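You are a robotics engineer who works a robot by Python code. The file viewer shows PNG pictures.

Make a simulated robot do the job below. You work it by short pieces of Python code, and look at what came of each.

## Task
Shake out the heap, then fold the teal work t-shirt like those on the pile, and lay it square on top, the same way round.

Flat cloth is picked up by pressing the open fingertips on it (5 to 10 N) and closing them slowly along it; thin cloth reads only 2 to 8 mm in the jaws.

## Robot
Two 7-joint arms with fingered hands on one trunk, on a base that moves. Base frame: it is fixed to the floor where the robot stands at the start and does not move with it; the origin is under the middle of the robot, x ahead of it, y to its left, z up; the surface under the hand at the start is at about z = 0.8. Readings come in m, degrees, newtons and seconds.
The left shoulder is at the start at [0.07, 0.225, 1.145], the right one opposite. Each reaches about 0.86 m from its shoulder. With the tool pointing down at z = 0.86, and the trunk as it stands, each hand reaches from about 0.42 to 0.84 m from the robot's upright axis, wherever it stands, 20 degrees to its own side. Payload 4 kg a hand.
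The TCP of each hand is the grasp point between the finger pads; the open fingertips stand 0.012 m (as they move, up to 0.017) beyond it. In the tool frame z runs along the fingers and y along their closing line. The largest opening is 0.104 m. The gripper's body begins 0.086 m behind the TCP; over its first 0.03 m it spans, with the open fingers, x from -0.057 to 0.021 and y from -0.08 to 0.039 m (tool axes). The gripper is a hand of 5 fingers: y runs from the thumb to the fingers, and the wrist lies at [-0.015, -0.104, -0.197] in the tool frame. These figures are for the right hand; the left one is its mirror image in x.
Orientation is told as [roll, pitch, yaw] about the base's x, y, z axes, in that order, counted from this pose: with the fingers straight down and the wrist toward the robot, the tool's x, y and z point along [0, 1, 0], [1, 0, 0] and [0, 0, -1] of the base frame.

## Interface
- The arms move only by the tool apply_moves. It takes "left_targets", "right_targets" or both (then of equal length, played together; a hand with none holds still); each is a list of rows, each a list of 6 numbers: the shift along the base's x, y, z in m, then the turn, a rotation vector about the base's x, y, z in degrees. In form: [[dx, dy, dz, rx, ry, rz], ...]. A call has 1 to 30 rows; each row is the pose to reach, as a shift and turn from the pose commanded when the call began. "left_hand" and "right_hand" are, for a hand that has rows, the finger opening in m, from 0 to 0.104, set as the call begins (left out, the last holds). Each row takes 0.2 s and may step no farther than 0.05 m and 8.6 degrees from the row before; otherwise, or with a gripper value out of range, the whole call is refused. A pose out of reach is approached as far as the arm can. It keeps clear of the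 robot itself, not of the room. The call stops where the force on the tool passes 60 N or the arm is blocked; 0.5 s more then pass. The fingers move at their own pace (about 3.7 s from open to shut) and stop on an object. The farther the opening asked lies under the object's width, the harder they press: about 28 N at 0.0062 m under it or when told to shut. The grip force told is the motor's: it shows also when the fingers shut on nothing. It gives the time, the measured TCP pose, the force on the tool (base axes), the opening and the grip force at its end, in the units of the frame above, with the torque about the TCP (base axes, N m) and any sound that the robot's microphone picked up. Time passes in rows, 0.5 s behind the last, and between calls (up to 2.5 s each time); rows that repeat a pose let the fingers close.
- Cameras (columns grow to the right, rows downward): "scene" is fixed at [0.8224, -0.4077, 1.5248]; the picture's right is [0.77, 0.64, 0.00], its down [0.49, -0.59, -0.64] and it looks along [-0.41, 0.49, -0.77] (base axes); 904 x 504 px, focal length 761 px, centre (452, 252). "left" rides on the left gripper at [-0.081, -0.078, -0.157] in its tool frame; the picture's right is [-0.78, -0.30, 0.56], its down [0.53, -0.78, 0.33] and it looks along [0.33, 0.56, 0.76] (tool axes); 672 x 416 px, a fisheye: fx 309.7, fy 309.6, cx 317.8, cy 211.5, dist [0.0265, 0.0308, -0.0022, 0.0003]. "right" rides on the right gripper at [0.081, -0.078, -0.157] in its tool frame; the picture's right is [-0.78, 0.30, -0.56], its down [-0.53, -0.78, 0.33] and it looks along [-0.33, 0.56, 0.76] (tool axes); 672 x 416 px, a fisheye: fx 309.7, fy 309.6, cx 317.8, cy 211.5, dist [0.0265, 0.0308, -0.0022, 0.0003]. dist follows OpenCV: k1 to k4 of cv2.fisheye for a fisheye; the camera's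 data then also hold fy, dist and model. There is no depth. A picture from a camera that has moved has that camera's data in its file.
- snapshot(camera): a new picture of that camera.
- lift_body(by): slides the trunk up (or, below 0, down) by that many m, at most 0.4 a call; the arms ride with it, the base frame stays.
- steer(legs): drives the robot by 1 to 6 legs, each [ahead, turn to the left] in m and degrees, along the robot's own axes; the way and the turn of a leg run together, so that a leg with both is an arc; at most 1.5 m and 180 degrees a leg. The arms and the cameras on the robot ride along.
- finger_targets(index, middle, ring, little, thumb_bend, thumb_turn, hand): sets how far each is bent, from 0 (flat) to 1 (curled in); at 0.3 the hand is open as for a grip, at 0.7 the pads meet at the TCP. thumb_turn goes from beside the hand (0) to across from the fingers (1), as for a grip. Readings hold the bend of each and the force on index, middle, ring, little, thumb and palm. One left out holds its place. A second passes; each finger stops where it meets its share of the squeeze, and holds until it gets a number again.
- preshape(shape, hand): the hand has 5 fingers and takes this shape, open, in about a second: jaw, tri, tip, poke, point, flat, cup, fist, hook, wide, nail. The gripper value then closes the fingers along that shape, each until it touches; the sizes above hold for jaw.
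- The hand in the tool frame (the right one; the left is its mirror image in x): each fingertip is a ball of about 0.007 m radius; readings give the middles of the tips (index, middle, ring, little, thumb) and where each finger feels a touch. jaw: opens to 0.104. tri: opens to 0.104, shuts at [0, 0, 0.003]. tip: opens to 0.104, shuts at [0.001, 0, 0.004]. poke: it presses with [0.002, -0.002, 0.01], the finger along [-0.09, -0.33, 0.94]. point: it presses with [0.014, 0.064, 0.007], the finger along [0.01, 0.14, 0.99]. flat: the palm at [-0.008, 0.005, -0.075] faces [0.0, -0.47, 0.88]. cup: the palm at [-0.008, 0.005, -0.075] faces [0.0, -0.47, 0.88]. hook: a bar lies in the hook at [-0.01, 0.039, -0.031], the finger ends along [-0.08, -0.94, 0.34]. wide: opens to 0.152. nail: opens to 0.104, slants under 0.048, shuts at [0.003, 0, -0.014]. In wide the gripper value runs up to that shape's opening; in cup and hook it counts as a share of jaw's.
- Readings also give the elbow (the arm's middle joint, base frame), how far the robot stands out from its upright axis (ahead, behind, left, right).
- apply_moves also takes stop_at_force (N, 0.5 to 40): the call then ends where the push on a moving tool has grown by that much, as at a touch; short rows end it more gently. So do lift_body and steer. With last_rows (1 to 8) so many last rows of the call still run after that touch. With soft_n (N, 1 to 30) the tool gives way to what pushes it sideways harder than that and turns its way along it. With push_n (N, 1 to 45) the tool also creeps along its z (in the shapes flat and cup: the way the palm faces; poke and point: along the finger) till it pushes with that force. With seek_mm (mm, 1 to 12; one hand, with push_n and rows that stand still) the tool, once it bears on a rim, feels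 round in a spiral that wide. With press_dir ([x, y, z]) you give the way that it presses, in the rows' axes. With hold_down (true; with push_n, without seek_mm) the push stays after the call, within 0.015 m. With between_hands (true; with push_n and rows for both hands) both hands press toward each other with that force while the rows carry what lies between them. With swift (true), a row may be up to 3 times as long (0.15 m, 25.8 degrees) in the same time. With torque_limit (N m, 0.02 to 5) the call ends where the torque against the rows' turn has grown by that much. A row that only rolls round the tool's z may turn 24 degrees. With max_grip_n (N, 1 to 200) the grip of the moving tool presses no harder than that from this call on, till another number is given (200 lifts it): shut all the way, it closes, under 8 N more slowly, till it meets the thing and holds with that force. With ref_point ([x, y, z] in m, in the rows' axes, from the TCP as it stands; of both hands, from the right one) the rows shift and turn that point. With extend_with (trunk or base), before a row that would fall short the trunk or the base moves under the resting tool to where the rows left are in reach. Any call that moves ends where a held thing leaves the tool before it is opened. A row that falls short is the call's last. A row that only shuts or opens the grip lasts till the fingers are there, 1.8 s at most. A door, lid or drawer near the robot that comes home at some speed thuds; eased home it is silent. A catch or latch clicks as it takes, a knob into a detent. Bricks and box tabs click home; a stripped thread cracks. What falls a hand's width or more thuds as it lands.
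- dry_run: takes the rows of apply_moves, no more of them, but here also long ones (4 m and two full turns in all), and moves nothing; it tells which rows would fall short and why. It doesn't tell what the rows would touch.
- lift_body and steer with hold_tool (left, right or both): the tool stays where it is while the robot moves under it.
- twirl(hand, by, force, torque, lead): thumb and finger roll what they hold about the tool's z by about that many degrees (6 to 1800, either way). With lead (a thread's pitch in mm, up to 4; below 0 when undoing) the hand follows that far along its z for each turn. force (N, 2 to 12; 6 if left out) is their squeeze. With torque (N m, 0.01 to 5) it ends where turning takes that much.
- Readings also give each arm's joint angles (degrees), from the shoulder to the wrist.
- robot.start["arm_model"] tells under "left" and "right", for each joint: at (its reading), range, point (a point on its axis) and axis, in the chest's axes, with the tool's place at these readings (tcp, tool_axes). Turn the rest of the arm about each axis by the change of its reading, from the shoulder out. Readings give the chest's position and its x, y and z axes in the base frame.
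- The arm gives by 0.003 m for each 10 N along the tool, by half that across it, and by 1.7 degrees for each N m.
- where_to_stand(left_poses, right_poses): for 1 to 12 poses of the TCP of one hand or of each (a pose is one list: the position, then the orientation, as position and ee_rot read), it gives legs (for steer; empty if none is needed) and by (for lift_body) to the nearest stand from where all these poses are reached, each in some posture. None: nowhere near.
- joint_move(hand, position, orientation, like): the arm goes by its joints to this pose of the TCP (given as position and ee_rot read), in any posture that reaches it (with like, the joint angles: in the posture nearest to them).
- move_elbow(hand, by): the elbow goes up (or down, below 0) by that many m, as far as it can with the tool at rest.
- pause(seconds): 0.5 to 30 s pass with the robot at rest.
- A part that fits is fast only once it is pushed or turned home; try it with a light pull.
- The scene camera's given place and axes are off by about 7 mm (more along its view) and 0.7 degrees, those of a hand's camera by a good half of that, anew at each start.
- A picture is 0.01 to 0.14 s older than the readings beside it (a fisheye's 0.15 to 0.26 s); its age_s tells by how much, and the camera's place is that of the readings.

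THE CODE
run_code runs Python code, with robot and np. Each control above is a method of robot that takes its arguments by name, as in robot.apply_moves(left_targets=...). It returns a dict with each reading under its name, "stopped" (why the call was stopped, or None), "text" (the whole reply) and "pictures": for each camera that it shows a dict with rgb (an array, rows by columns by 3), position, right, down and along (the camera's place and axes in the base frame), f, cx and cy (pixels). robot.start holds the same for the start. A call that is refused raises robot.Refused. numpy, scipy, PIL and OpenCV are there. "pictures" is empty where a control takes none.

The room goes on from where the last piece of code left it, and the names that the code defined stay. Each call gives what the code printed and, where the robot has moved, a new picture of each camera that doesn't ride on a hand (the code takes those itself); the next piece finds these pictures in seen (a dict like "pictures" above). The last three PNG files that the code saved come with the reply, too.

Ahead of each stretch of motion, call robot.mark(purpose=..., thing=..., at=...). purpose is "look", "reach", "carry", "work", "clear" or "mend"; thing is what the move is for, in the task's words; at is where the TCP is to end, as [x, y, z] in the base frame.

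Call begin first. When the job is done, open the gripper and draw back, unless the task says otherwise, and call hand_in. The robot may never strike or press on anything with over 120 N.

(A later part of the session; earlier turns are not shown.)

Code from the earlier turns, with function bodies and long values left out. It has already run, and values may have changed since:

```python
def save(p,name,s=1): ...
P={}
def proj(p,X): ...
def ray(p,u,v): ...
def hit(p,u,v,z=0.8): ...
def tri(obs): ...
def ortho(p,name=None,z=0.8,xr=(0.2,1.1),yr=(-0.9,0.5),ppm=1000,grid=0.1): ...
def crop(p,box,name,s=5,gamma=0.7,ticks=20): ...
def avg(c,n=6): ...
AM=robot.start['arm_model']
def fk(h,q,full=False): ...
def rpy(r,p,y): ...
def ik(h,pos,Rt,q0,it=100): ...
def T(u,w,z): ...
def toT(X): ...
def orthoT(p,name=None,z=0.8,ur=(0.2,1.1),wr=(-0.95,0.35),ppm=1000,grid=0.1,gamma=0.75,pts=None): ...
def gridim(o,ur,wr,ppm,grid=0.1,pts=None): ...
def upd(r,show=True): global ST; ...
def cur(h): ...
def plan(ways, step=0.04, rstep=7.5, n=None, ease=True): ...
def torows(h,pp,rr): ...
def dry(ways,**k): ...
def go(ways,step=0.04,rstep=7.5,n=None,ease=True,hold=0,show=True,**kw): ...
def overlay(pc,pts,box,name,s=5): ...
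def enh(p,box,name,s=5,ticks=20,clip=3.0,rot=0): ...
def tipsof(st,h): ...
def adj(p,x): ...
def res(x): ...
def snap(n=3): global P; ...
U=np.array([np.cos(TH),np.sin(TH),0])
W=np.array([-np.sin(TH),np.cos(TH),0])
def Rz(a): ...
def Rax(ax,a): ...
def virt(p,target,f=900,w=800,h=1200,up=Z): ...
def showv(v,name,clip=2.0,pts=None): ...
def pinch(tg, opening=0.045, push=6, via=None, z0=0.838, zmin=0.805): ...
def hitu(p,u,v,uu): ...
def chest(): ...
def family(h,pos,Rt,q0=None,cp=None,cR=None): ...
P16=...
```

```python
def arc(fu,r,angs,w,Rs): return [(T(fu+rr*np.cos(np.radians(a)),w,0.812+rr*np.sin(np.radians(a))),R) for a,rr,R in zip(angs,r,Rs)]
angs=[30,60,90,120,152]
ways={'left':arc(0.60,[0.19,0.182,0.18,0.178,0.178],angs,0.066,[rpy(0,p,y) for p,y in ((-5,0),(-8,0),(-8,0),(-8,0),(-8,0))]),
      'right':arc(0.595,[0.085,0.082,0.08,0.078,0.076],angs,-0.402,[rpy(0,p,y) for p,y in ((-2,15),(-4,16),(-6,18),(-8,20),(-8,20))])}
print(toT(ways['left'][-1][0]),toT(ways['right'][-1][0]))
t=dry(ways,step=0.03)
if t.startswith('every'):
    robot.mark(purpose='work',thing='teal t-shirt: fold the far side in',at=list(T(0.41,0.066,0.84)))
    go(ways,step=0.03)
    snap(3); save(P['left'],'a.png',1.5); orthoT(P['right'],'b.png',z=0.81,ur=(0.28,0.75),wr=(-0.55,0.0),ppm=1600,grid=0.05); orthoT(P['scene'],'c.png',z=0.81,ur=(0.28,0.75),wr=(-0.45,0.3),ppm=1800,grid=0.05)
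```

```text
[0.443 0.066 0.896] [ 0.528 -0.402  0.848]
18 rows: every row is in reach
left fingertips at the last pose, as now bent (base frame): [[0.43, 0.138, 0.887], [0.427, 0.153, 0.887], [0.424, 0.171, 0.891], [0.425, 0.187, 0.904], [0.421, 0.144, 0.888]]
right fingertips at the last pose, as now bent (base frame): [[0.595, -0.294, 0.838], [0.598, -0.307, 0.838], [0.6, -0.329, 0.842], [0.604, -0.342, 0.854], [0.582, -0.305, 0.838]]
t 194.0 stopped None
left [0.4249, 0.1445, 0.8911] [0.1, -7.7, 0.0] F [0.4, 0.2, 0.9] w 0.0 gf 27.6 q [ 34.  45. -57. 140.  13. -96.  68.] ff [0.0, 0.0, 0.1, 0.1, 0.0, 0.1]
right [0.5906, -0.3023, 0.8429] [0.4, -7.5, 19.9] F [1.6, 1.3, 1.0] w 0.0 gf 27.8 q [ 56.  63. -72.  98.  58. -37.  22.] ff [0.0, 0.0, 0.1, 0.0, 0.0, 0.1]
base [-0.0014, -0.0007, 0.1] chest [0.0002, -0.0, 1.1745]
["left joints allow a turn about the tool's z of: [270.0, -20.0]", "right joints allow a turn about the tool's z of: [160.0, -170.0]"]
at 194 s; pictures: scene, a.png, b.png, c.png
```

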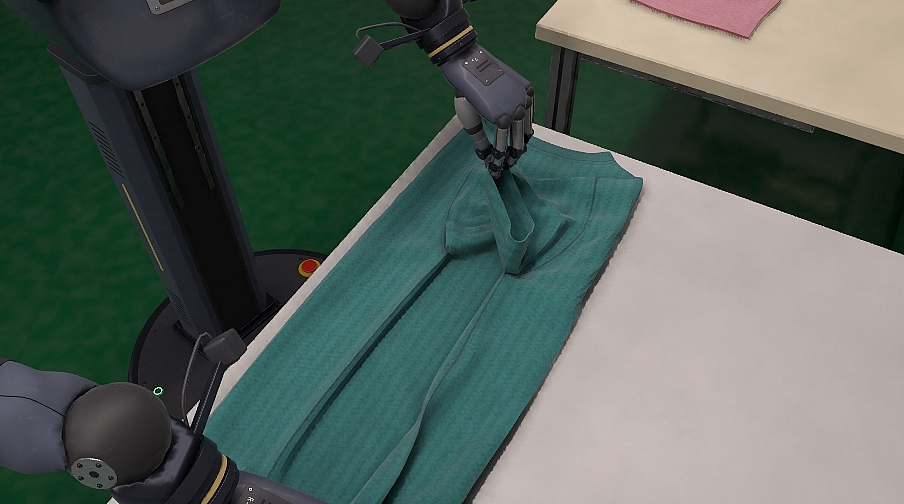

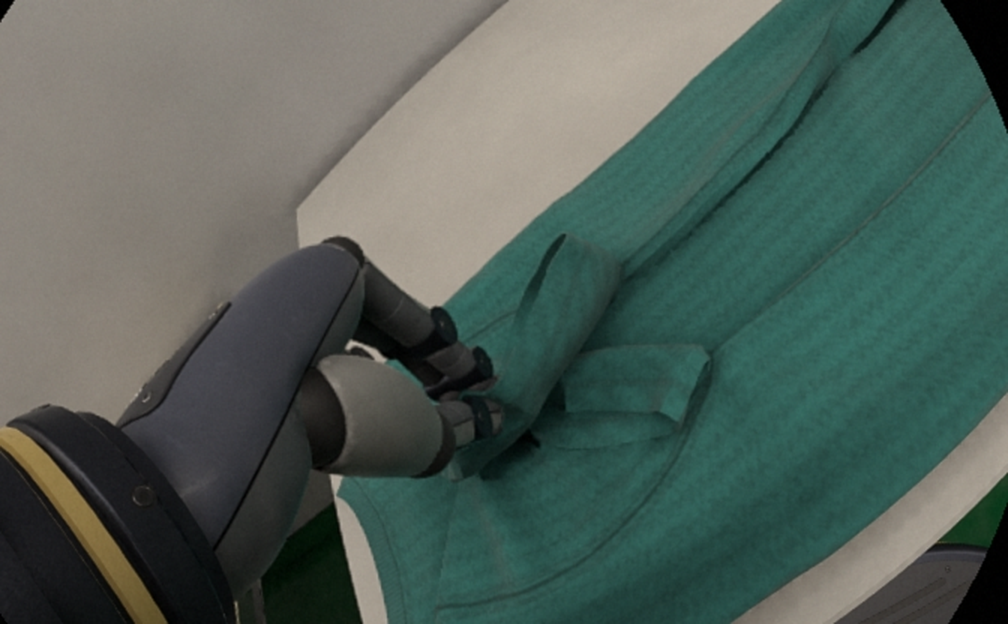

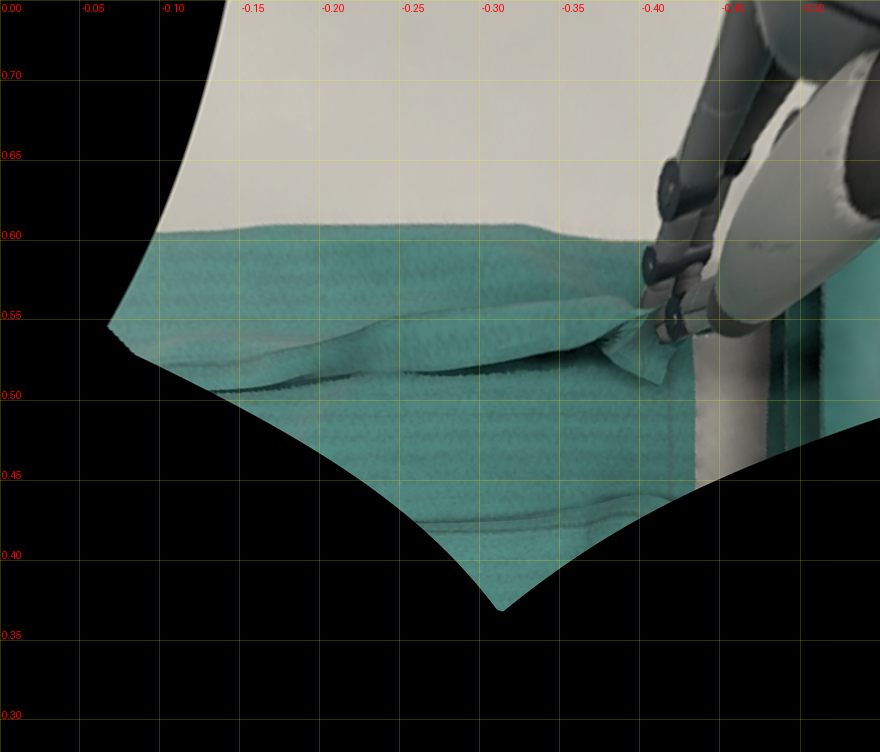

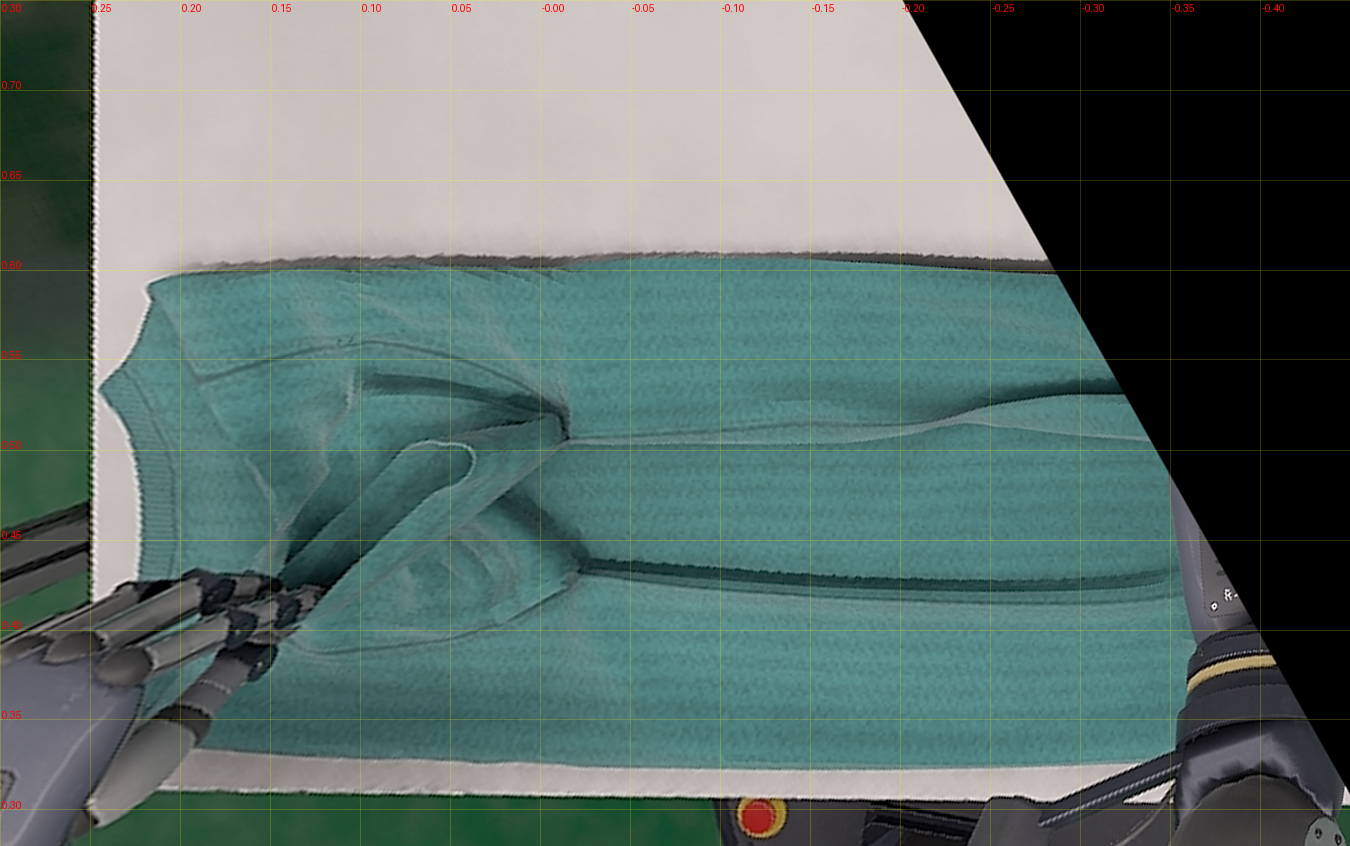

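```python
ways={'left':[(T(0.42,0.07,0.868),rpy(0,-8,0)),(T(0.403,0.074,0.838),rpy(0,-8,0))],
      'right':[(T(0.52,-0.402,0.836),rpy(0,-12,18)),(T(0.514,-0.402,0.826),rpy(0,-15,16))]}
t=dry(ways,step=0.02)
if t.startswith('every'):
    go(ways,step=0.02)
    snap(3); save(P['left'],'a.png',1.5); orthoT(P['right'],'b.png',z=0.81,ur=(0.28,0.75),wr=(-0.55,0.0),ppm=1600,grid=0.05); orthoT(P['scene'],'c.png',z=0.81,ur=(0.28,0.75),wr=(-0.45,0.3),ppm=1800,grid=0.05)
```

```text
5 rows: every row is in reach
left fingertips at the last pose, as now bent (base frame): [[0.389, 0.138, 0.834], [0.386, 0.153, 0.834], [0.383, 0.171, 0.838], [0.383, 0.187, 0.85], [0.38, 0.144, 0.835]]
right fingertips at the last pose, as now bent (base frame): [[0.582, -0.295, 0.822], [0.584, -0.31, 0.822], [0.585, -0.332, 0.826], [0.587, -0.346, 0.838], [0.571, -0.305, 0.821]]
t 195.6 stopped None
left [0.3835, 0.1439, 0.8377] [0.0, -8.4, 0.1] F [0.1, 0.7, 0.7] w 0.0 gf 28.3 q [ 25.  47. -65. 142.  -1. -91.  73.] ff [0.0, 0.0, 0.0, 0.0, 0.1, 0.1]
right [0.577, -0.3042, 0.826] [-0.2, -15.2, 16.2] F [0.7, 0.9, 1.8] w 0.0 gf 28.2 q [ 44.  66. -66. 103.  36. -29.  42.] ff [0.1, 0.1, 0.0, 0.0, 0.0, 0.0]
base [-0.0014, -0.0007, 0.1] chest [0.0001, -0.0, 1.1744]
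["left joints allow a turn about the tool's z of: [310.0, -60.0]", "right joints allow a turn about the tool's z of: [150.0, -10.0]"]
at 196 s; pictures: scene, a.png, b.png, c.png
```

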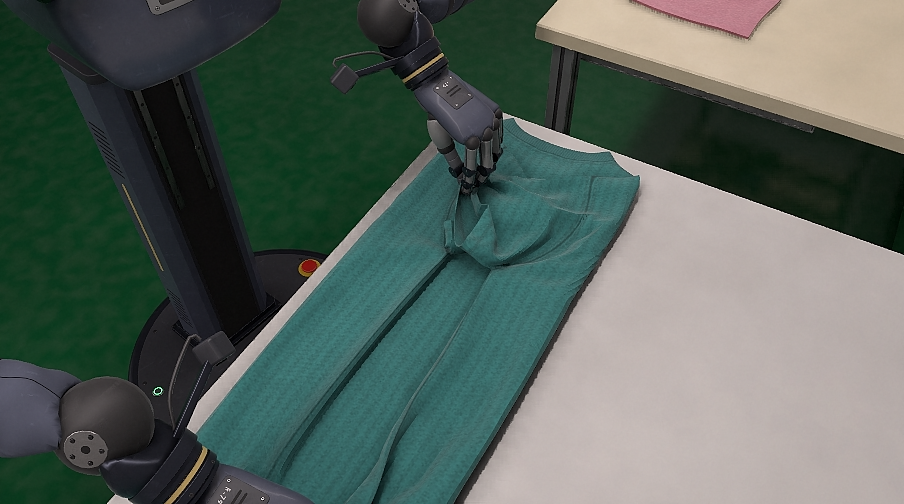

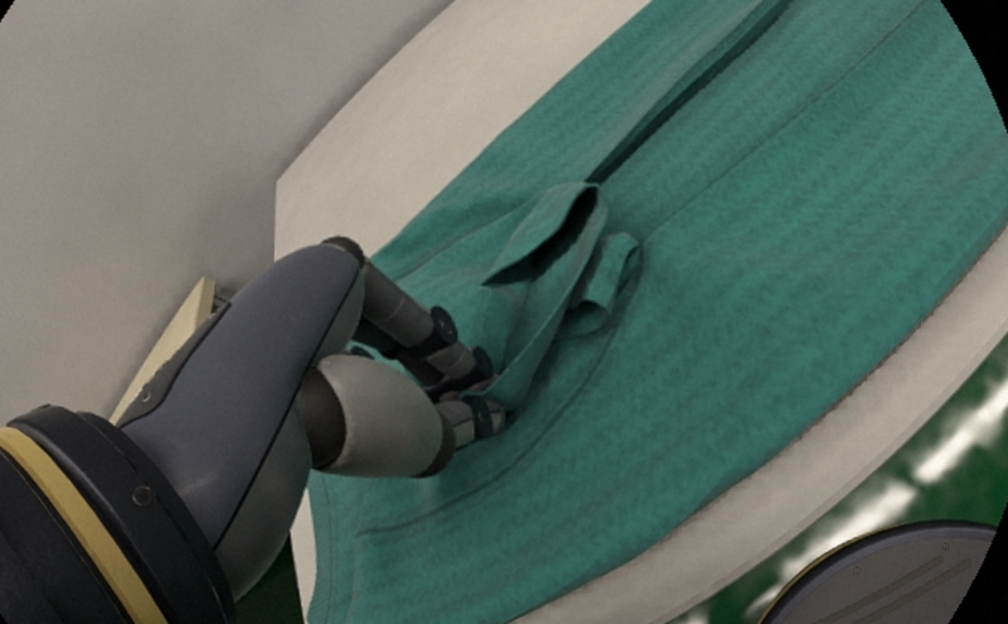

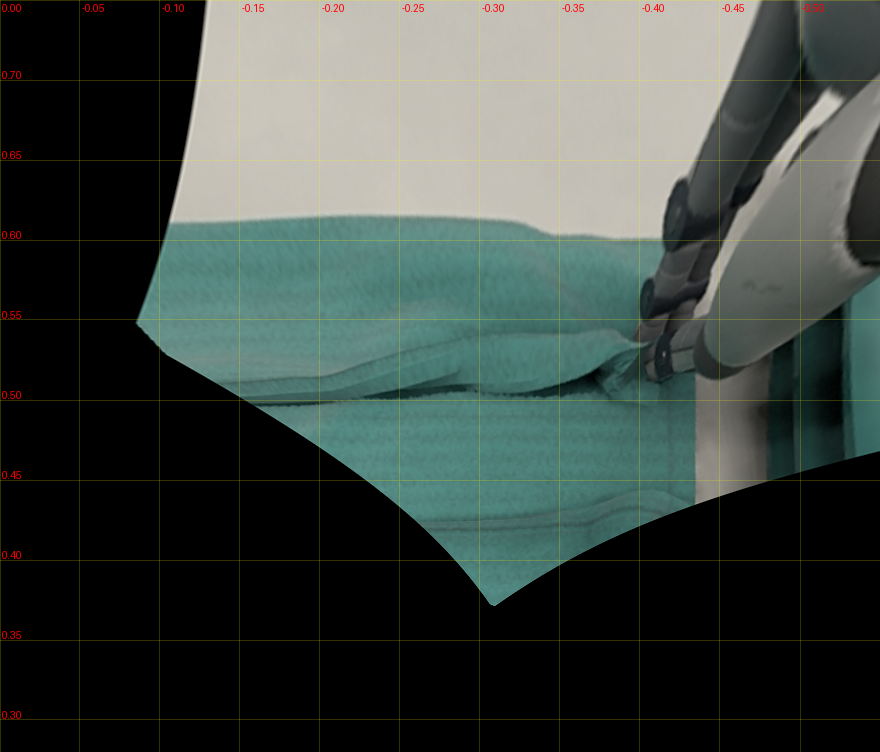

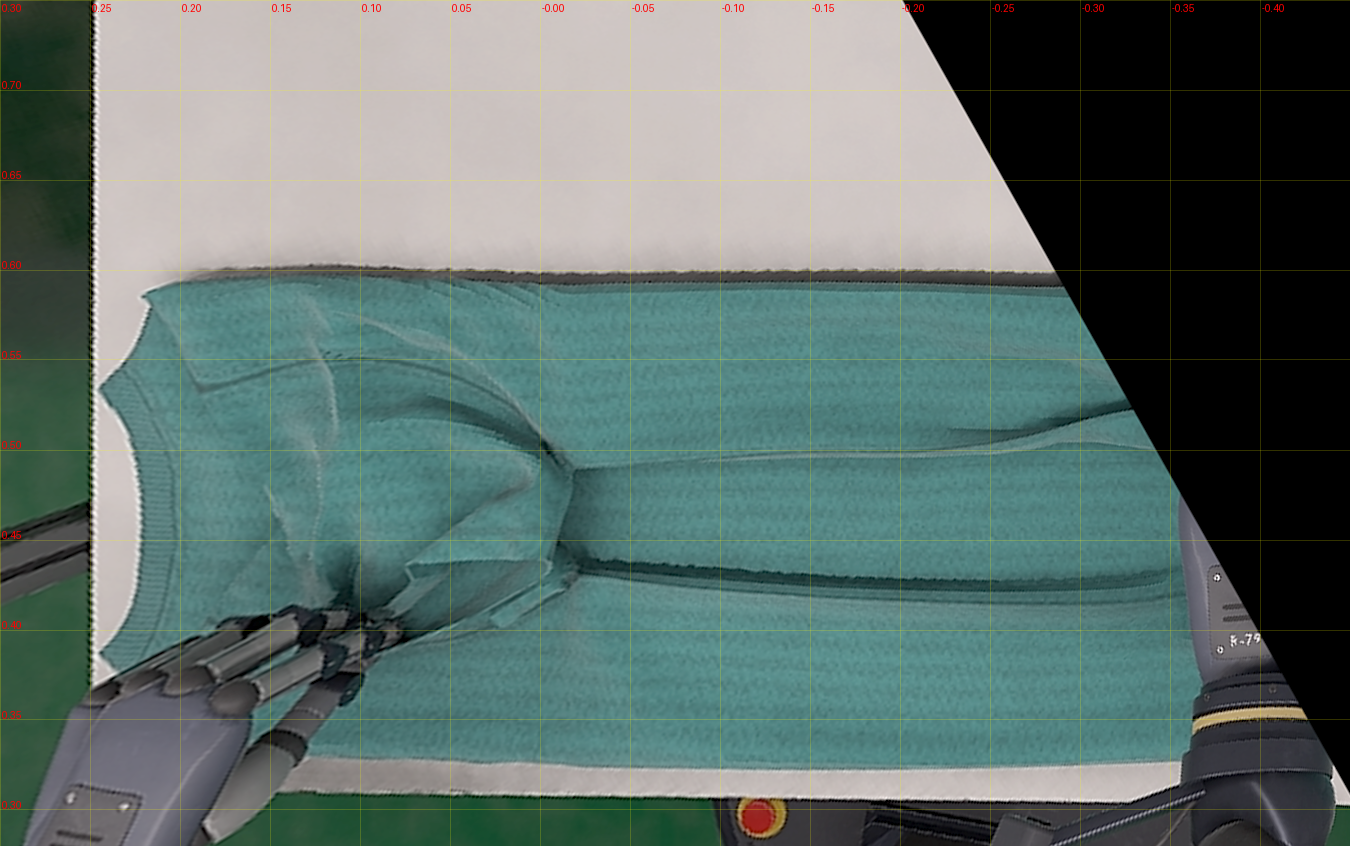

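```python
robot.mark(purpose='clear',thing='far flap of the teal t-shirt',at=list(T(0.43,0.04,0.93)))
upd(robot.apply_moves(left_targets=[[0]*6],right_targets=[[0]*6],left_hand=0.035,right_hand=0.035),False)
ways={'left':[(T(0.405,0.07,0.875),rpy(0,-2,-8)),(T(0.45,0.02,0.96),rpy(0,0,-30))],
      'right':[(T(0.505,-0.40,0.87),rpy(0,-10,18)),(T(0.47,-0.40,0.96),rpy(0,0,35))]}
t=dry(ways)
if t.startswith('every'):
    go(ways,step=0.035)
    snap(5); P17=dict(P); orthoT(P['left'],'a.png',z=0.812,ur=(0.28,0.7),wr=(-0.5,0.3),ppm=1700,grid=0.05); orthoT(P['right'],'b.png',z=0.812,ur=(0.28,0.7),wr=(-0.6,0.2),ppm=1700,grid=0.05); orthoT(P['scene'],'c.png',z=0.81,ur=(0.28,0.7),wr=(-0.5,0.3),ppm=1700,grid=0.05)
```

```text
6 rows: every row is in reach
left fingertips at the last pose, as now bent (base frame): [[0.458, 0.082, 0.956], [0.466, 0.096, 0.957], [0.474, 0.11, 0.96], [0.483, 0.122, 0.972], [0.416, 0.112, 0.958]]
right fingertips at the last pose, as now bent (base frame): [[0.551, -0.292, 0.956], [0.56, -0.306, 0.956], [0.57, -0.319, 0.96], [0.58, -0.331, 0.973], [0.512, -0.326, 0.957]]
t 199.4 stopped None
left [0.4392, 0.0994, 0.961] [0.1, 0.3, -29.7] F [1.8, 0.1, 0.3] w 0.0363 gf 0.1 q [ 52.  42. -51. 133.  49. -90.  42.] ff [0.0, 0.1, 0.0, 0.1, 0.1, 0.1]
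right [0.5341, -0.3115, 0.959] [-0.1, 0.3, 35.1] F [0.8, 0.8, 0.4] w 0.0356 gf 0.0 q [ 68.  72. -67. 106.  86. -57.  -3.] ff [0.0, 0.0, 0.0, 0.1, 0.0, 0.1]
base [-0.0014, -0.0007, 0.1] chest [0.0002, -0.0001, 1.1753]
["left joints allow a turn about the tool's z of: [220.0, -110.0]", "right joints allow a turn about the tool's z of: [170.0, -160.0]"]
at 199 s; pictures: scene, a.png, b.png, c.png
```

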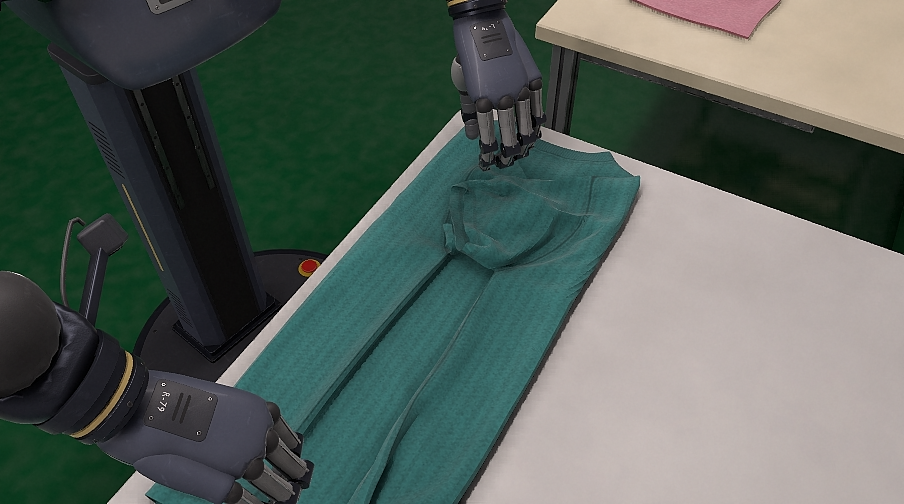

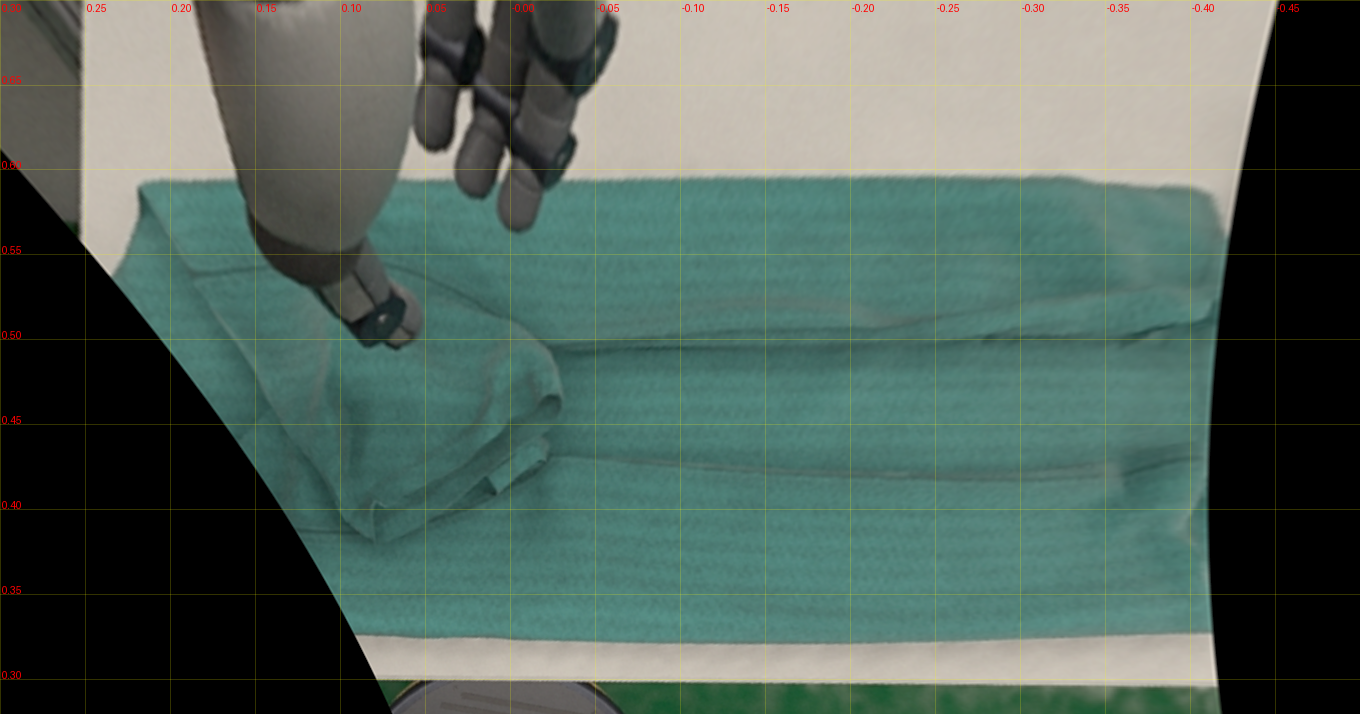

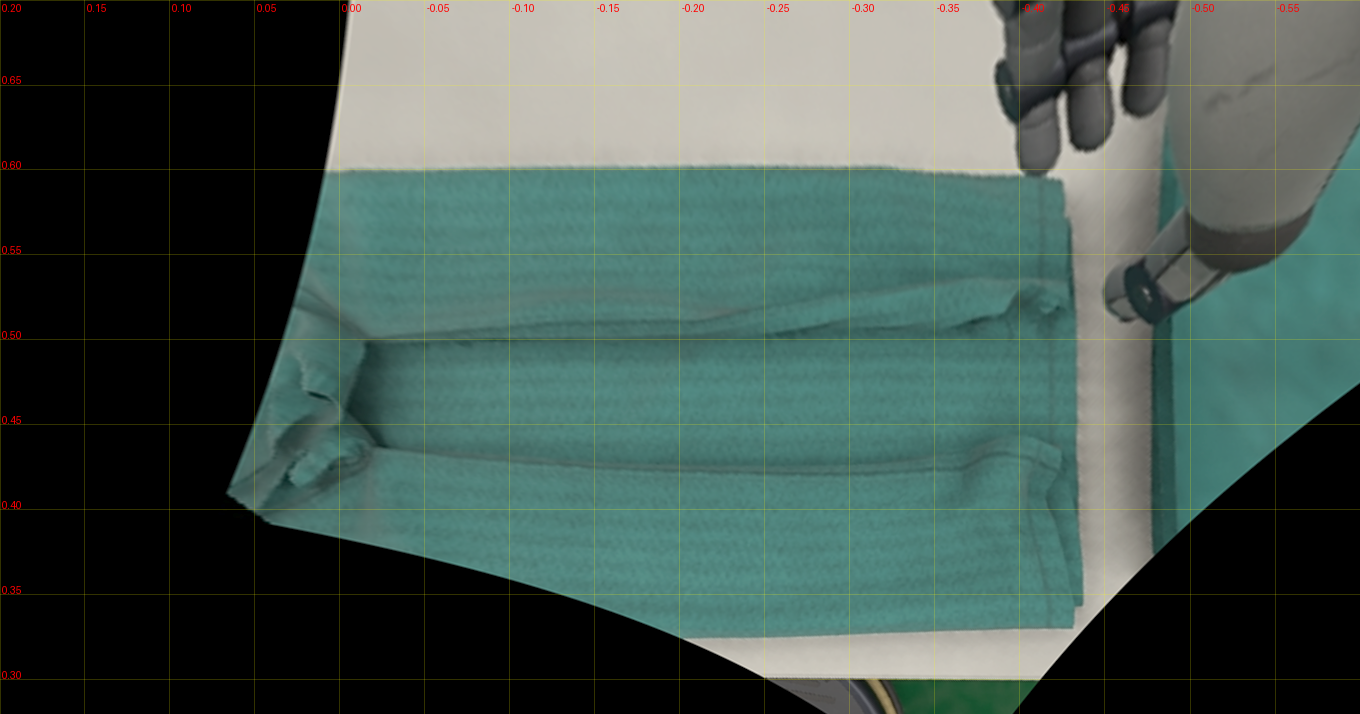

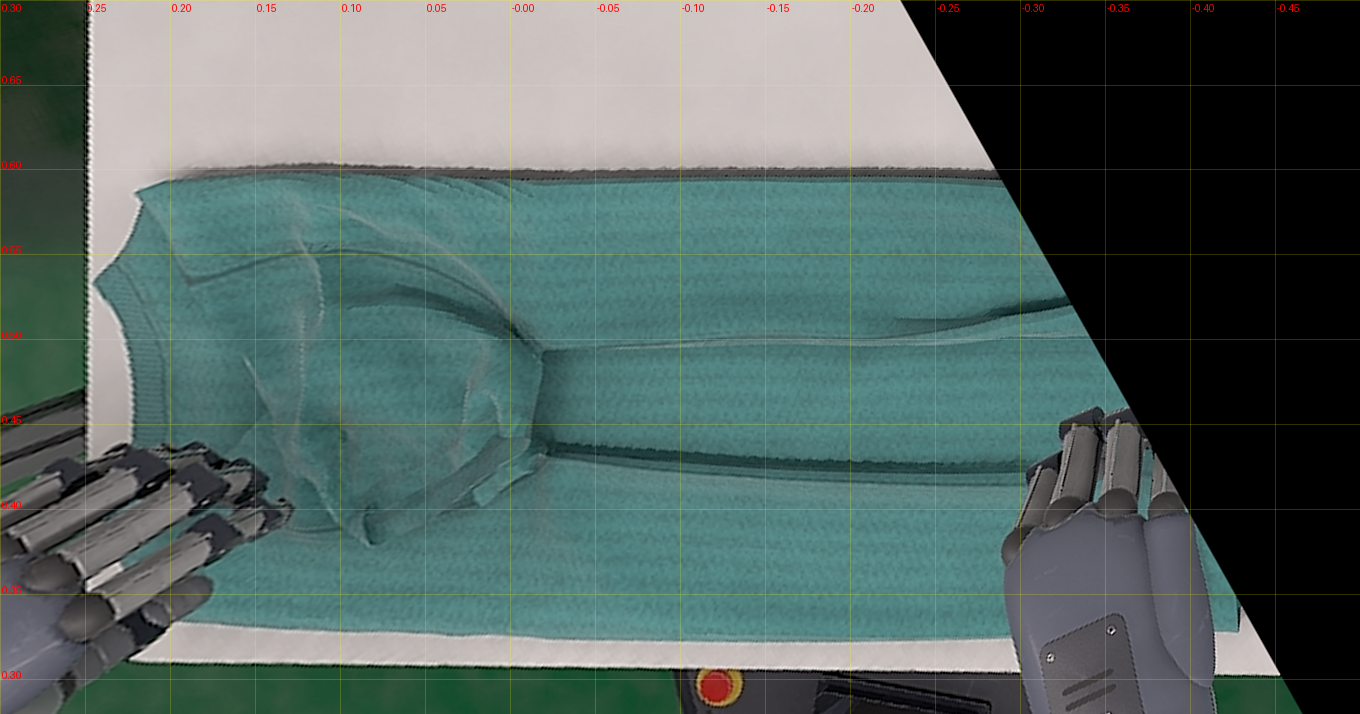

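```python
import inspect
snap(3)
save(P['scene'],'s.png',1.5)
save(P['left'],'l.png',1.5)
save(P['right'],'r.png',1.5)
```

```text
at 199 s; pictures: s.png, l.png, r.png
```

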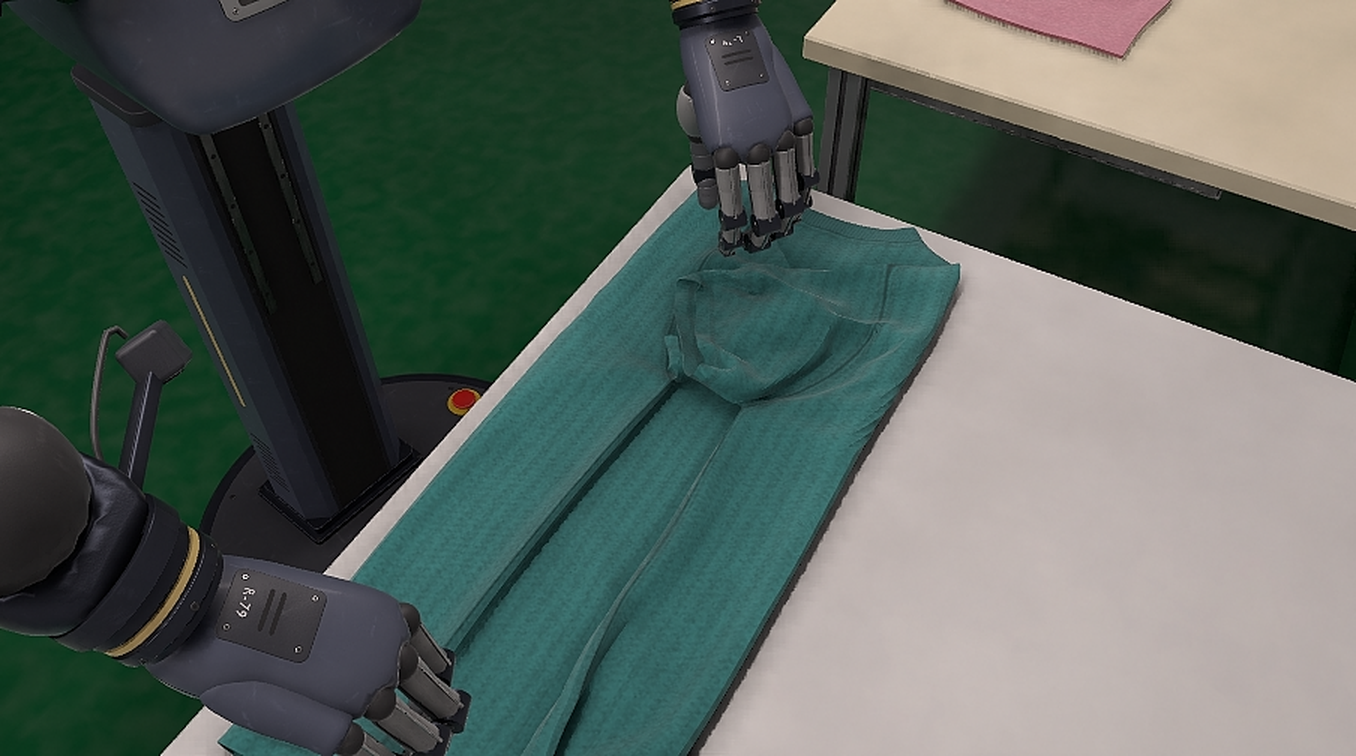

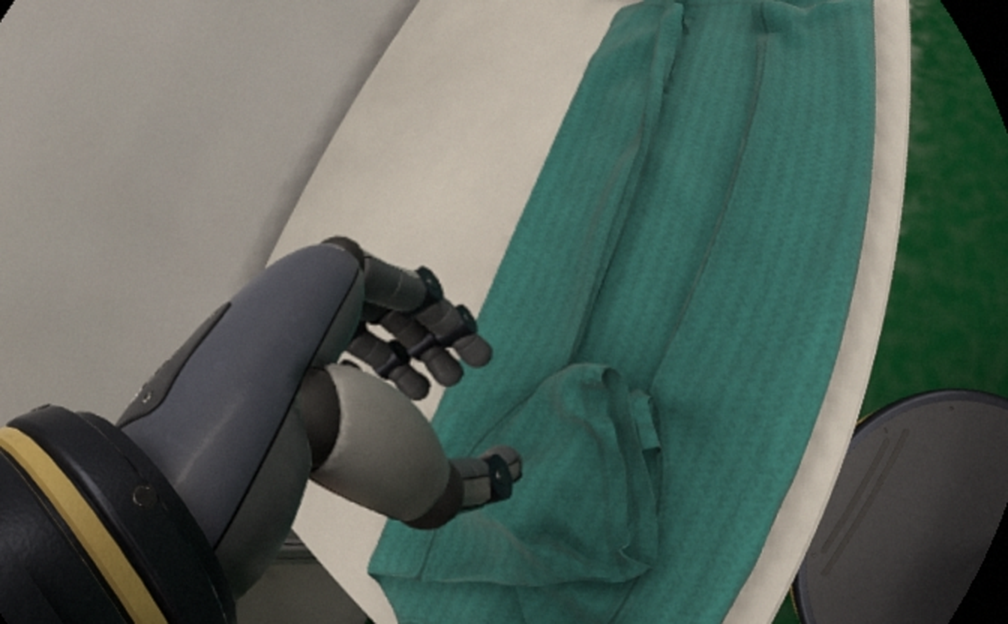

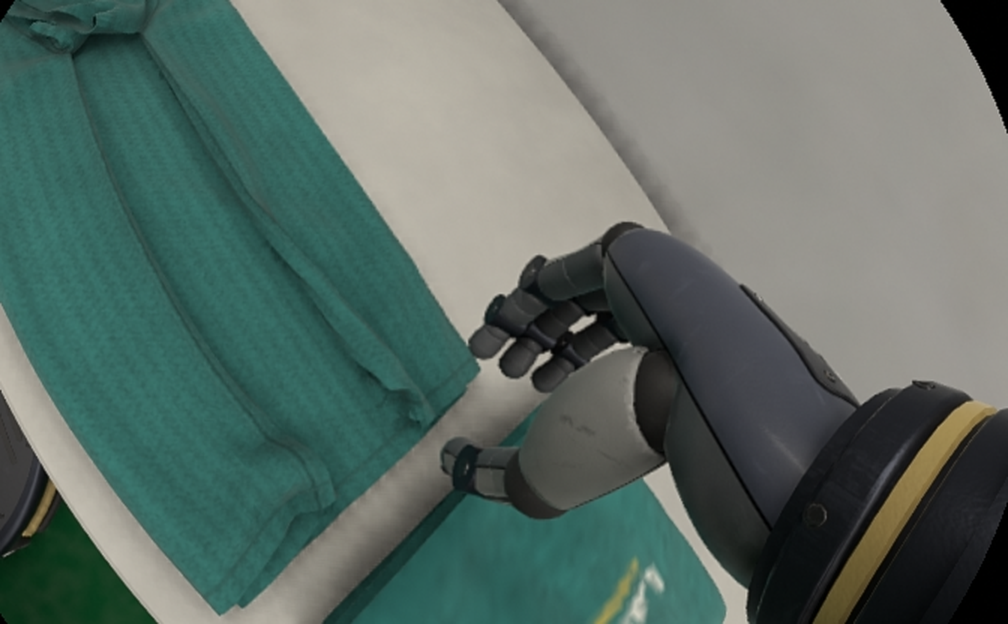

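```python
orthoT(P['right'],'or.png',z=0.805,ur=(0.25,0.75),wr=(-0.65,0.05),ppm=1600,grid=0.05)
orthoT(P['scene'],'os.png',z=0.805,ur=(0.25,0.75),wr=(-0.5,0.3),ppm=1500,grid=0.05)
print(AM['left']['range']); print(AM['right']['range'])
print(AM['left']['point'],AM['left']['axis'])
print(chest())
```

```text
[[-66.0, 170.0], [-23.0, 147.0], [-147.0, 147.0], [2.0, 144.0], [-164.0, 164.0], [-115.0, 115.0], [-172.0, 172.0]]
[[-66.0, 170.0], [-23.0, 147.0], [-147.0, 147.0], [2.0, 144.0], [-164.0, 164.0], [-115.0, 115.0], [-172.0, 172.0]]
[[0.0698, 0.1551, 0.0001], [0.0698, 0.2251, 0.0001], [0.1477, 0.286, 0.0034], [0.3411, 0.4132, 0.0173], [0.3761, 0.3228, 0.0463], [0.4096, 0.1219, 0.1008], [0.4426, 0.1219, 0.0568]] [[0.0, -1.0, 0.0001], [-0.0425, 0.0001, 0.9991], [-0.7872, -0.6158, -0.0335], [0.2144, -0.2223, -0.9511], [-0.1586, 0.9529, -0.2585], [-0.7664, -0.2838, -0.5763], [-0.6008, -0.0009, 0.7994]]
(array([ 0.   , -0.   ,  1.175]), array([[ 1.,  0.,  0.],
       [ 0.,  1.,  0.],
       [-0.,  0.,  1.]]))
at 199 s; pictures: or.png, os.png
```

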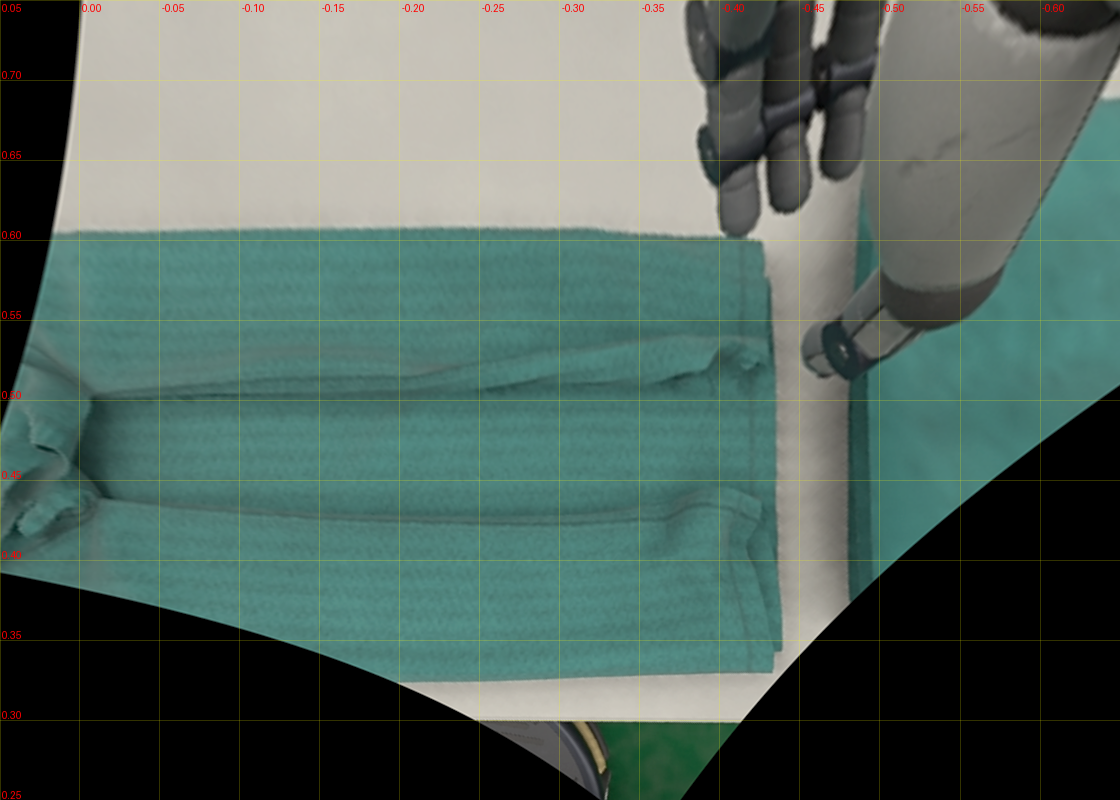

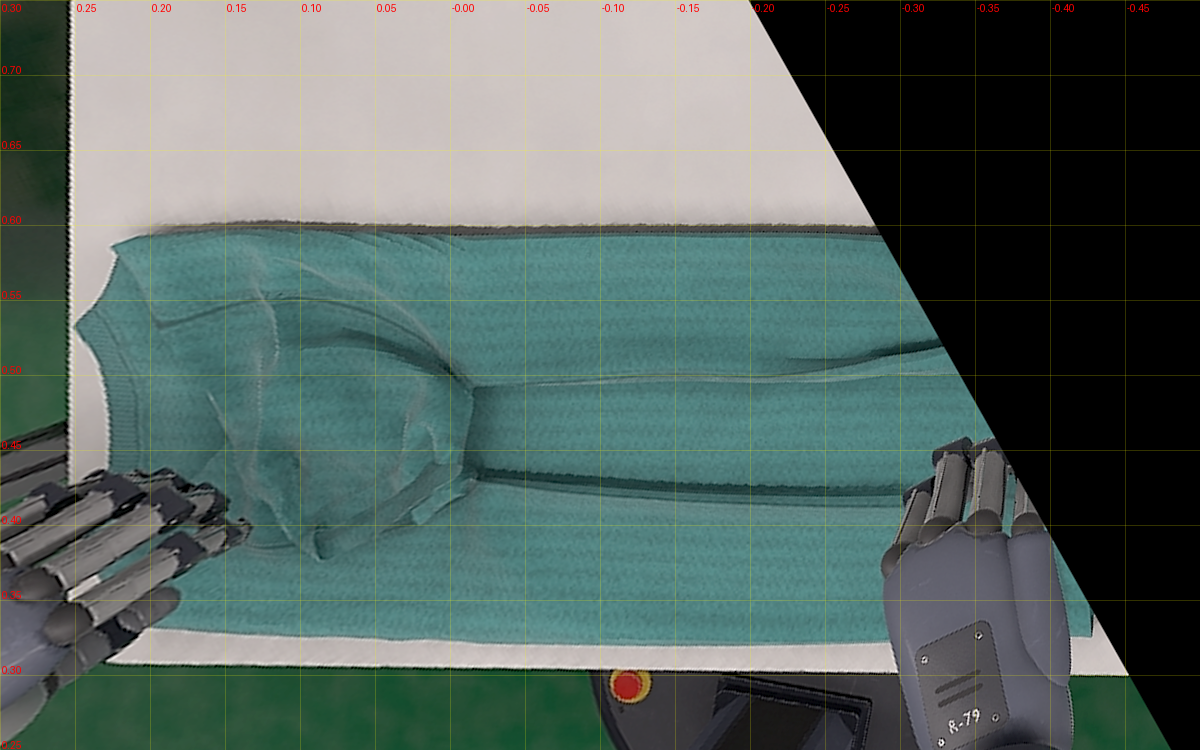

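```python
def Ry(az,tilt=0,tu=0):
    # table azimuth az; tilt>0: fingertips lean to +w (left); tu>0: fingertips lean to +u
    return Rax(W,-tu)@Rax(U,tilt)@rpy(0,0,az+10.2)
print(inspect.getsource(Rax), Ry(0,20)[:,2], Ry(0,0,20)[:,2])
def rel(pos,R,b):
    # b=(u,w,az,shoulder z): same pose relative to the chest, for the present stand
    c,Rc=chest(); cb=T(b[0],b[1],b[3]); Rb=Rz(b[2]+10.2)
    return c+Rc@Rb.T@(np.array(pos)-cb), Rc@Rb.T@R
def hyp(seq):
    # seq: list of (b,{hand:(pos,R)})
    ways={h:[rel(*d[h],b) for b,d in seq] for h in seq[0][1]}
    return dry(ways)
def both(w,z,RL,RR,uL=0.578,uR=0.347,dwL=0.0): return {'left':(T(uL,w+dwL,z),RL),'right':(T(uR,w,z),RR)}
print(Rz(90))
for b0,b1 in [((0,0,-35,1.175),(0,0,0,1.175)),((0.06,-0.155,0,1.175),)*2,((0.04,-0.03,-30,1.175),(0.04,-0.03,5,1.175))]:
    RL,RR=Ry(-65),Ry(60)
    seq=[(b0,both(-0.415,0.90,RL,RR)),(b0,both(-0.415,0.813,RL,RR)),(b0,both(-0.36,0.90,RL,RR)),(b0,both(-0.24,1.02,RL,RR)),(b0,both(-0.10,1.09,RL,RR)),
         (b1,both(-0.10,1.09,RL,RR)),(b1,both(0.04,1.02,RL,RR)),(b1,both(0.15,0.92,RL,RR)),(b1,both(0.20,0.85,RL,RR))]
    print(b0,b1); hyp(seq)
```

```text
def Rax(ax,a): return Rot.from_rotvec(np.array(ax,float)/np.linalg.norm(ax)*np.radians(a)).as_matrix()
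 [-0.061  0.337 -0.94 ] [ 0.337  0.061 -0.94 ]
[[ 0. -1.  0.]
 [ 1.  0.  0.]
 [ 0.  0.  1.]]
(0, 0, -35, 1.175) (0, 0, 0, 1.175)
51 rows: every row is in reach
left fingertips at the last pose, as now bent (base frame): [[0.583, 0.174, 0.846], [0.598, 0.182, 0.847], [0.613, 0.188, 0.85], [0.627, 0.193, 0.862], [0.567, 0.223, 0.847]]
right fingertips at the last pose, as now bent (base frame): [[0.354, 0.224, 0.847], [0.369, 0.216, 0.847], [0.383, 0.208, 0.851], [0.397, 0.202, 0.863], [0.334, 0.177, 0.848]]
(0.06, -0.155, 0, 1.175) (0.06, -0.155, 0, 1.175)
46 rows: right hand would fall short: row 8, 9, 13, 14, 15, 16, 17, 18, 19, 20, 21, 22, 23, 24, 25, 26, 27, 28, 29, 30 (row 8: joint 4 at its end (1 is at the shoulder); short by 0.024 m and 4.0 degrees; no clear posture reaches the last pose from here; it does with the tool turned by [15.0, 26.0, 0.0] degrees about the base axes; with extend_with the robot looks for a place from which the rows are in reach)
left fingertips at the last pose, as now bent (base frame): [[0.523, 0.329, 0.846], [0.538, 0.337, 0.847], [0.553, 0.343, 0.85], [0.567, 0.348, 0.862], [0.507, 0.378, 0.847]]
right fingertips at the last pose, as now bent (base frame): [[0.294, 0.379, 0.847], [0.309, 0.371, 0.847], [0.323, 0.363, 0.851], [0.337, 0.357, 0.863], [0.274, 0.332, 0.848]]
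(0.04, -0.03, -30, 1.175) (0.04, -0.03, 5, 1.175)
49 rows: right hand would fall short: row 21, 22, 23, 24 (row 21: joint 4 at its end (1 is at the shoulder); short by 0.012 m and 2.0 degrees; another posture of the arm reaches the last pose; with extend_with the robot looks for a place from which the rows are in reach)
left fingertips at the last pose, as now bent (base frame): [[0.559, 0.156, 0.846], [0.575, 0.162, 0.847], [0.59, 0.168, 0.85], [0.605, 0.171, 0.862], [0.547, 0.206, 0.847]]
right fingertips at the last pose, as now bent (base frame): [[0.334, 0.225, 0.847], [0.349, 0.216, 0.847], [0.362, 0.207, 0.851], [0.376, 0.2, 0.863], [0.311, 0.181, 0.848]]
at 199 s; pictures: scene
```

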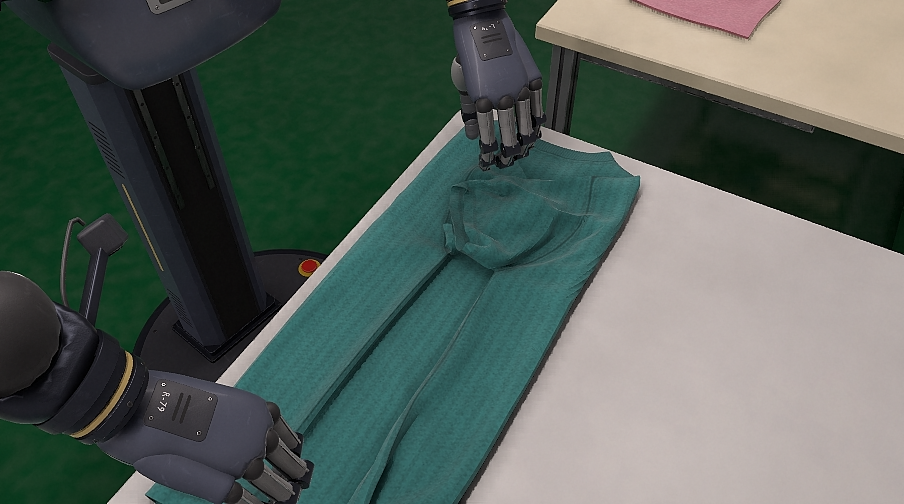

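```python
import io,contextlib
def hq(seq):
    with contextlib.redirect_stdout(io.StringIO()): t=hyp(seq)
    return ' | '.join(l[:230] for l in t.split('\n') if 'fingertips' not in l)
for a0,a1 in [(-30,-5),(-30,-10),(-25,-10),(-25,-25),(-22,-22),(-33,-3)]:
    b0=(0,0,a0,1.175); b1=(0,0,a1,1.175)
    RL,RR=Ry(-65),Ry(60)
    seq=[(b0,both(-0.415,0.90,RL,RR)),(b0,both(-0.415,0.805,RL,RR)),(b0,both(-0.36,0.90,RL,RR)),(b0,both(-0.24,1.02,RL,RR)),(b0,both(-0.10,1.09,RL,RR)),
         (b1,both(-0.10,1.09,RL,RR)),(b1,both(0.04,1.02,RL,RR)),(b1,both(0.15,0.92,RL,RR)),(b1,both(0.215,0.84,RL,RR))]
    print(a0,a1,hq(seq))
```

```text
-30 -5 every row is in reach
-30 -10 every row is in reach
-25 -10 left hand would fall short: row 9 (row 9: the arm would meet the robot's body; short by 0.009 m and 0.0 degrees; another posture of the arm reaches the last pose; with extend_with the robot looks for a place from which the rows ar
-25 -25 left hand would fall short: row 10, 11 (row 10: the arm would meet the robot's body; short by 0.017 m and 0.0 degrees; another posture of the arm reaches the last pose; with extend_with the robot looks for a place from which the r | right hand would fall short: row 29, 30 (row 29: the arm would meet the robot's body; short by 0.024 m and 0.0 degrees; no clear posture reaches the last pose from here; it does with the tool turned by [12.0, 10.0, 0.0] degrees ab
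-22 -22 left hand would fall short: row 9, 10, 11, 12 (row 9: the arm would meet the robot's body; short by 0.004 m and 0.0 degrees; another posture of the arm reaches the last pose; with extend_with the robot looks for a place from which | right hand would fall short: row 30 (row 30: the arm would meet the robot's body; short by 0.044 m and 0.0 degrees; no clear posture reaches the last pose from here; it does with the tool turned by [12.0, 9.0, 0.0] degrees about t
-33 -3 every row is in reach
at 199 s; pictures: scene
```

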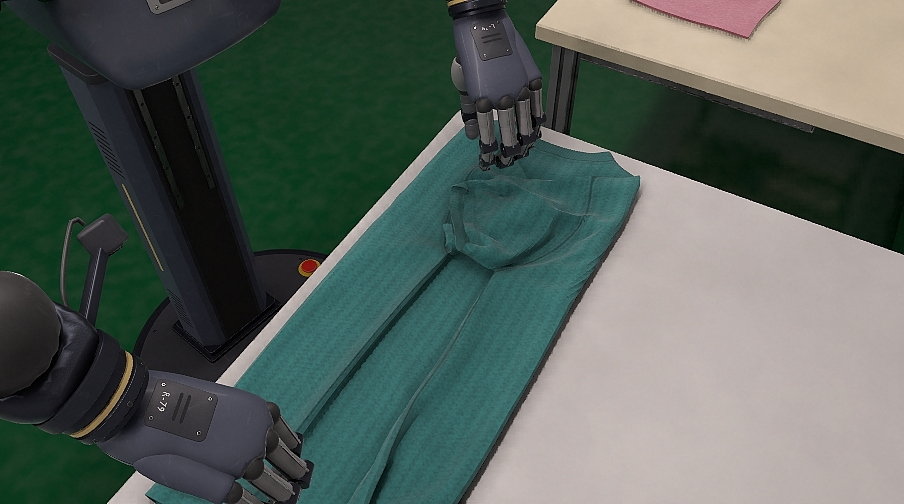

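```python
robot.mark(purpose="reach",thing="hem corners of the teal work t-shirt",at=T(0.578,-0.412,0.813).tolist())
upd(robot.steer(legs=[[0,-24]]))
snap(3)
PP1=dict(P)
RL,RR=Ry(-65),Ry(60)
ways={'left':[(T(0.578,-0.40,0.89),RL)],'right':[(T(0.347,-0.425,0.89),RR)]}
t=dry(ways)
if t.startswith('every'):
    go(ways,step=0.04,left_hand=0.036,right_hand=0.036)
snap(3)
save(P['left'],'l.png',1.5); save(P['right'],'r.png',1.5); save(PP1['right'],'r0.png',1.5)
```

```text
t 201.4 stopped None
left [0.4423, -0.086, 0.9605] [0.0, 0.2, -53.4] F [0.2, -0.6, -0.2] w 0.0363 gf 0.1 q [ 51.  42. -51. 133.  49. -90.  42.] ff [0.0, 0.0, 0.0, 0.0, 0.1, 0.1]
right [0.3631, -0.5004, 0.9591] [-0.1, -0.1, 10.9] F [1.4, 0.9, -0.6] w 0.0356 gf 0.2 q [ 68.  72. -67. 106.  86. -57.  -2.] ff [0.0, 0.0, 0.0, 0.0, 0.1, 0.0]
base [-0.0016, 0.0036, -23.6] chest [-0.0002, -0.0005, 1.1753]
9 rows: every row is in reach
left fingertips at the last pose, as now bent (base frame): [[0.649, -0.315, 0.886], [0.663, -0.305, 0.887], [0.676, -0.296, 0.89], [0.689, -0.289, 0.902], [0.625, -0.27, 0.887]]
right fingertips at the last pose, as now bent (base frame): [[0.419, -0.332, 0.887], [0.436, -0.336, 0.887], [0.451, -0.342, 0.891], [0.466, -0.345, 0.903], [0.408, -0.381, 0.888]]
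t 203.7 stopped None
left [0.6397, -0.2903, 0.8904] [-0.2, 0.0, -54.5] F [0.1, 0.6, -0.4] w 0.0363 gf 0.0 q [ 66.   6. -56.  57.  46. -63.  10.] ff [0.0, 0.0, 0.0, 0.1, 0.0, 0.0]
right [0.4166, -0.3563, 0.8902] [0.0, 0.1, 70.3] F [0.6, -0.8, 0.4] w 0.0356 gf 0.1 q [ 66.  45. -70.  88. 104. -71. -59.] ff [0.1, 0.0, 0.0, 0.1, 0.0, 0.0]
base [-0.0017, 0.0036, -23.6] chest [0.0001, 0.0001, 1.1752]
["left joints allow a turn about the tool's z of: [40.0, -80.0]", "right joints allow a turn about the tool's z of: [200.0, -130.0]"]
at 204 s; pictures: scene, l.png, r.png, r0.png
```

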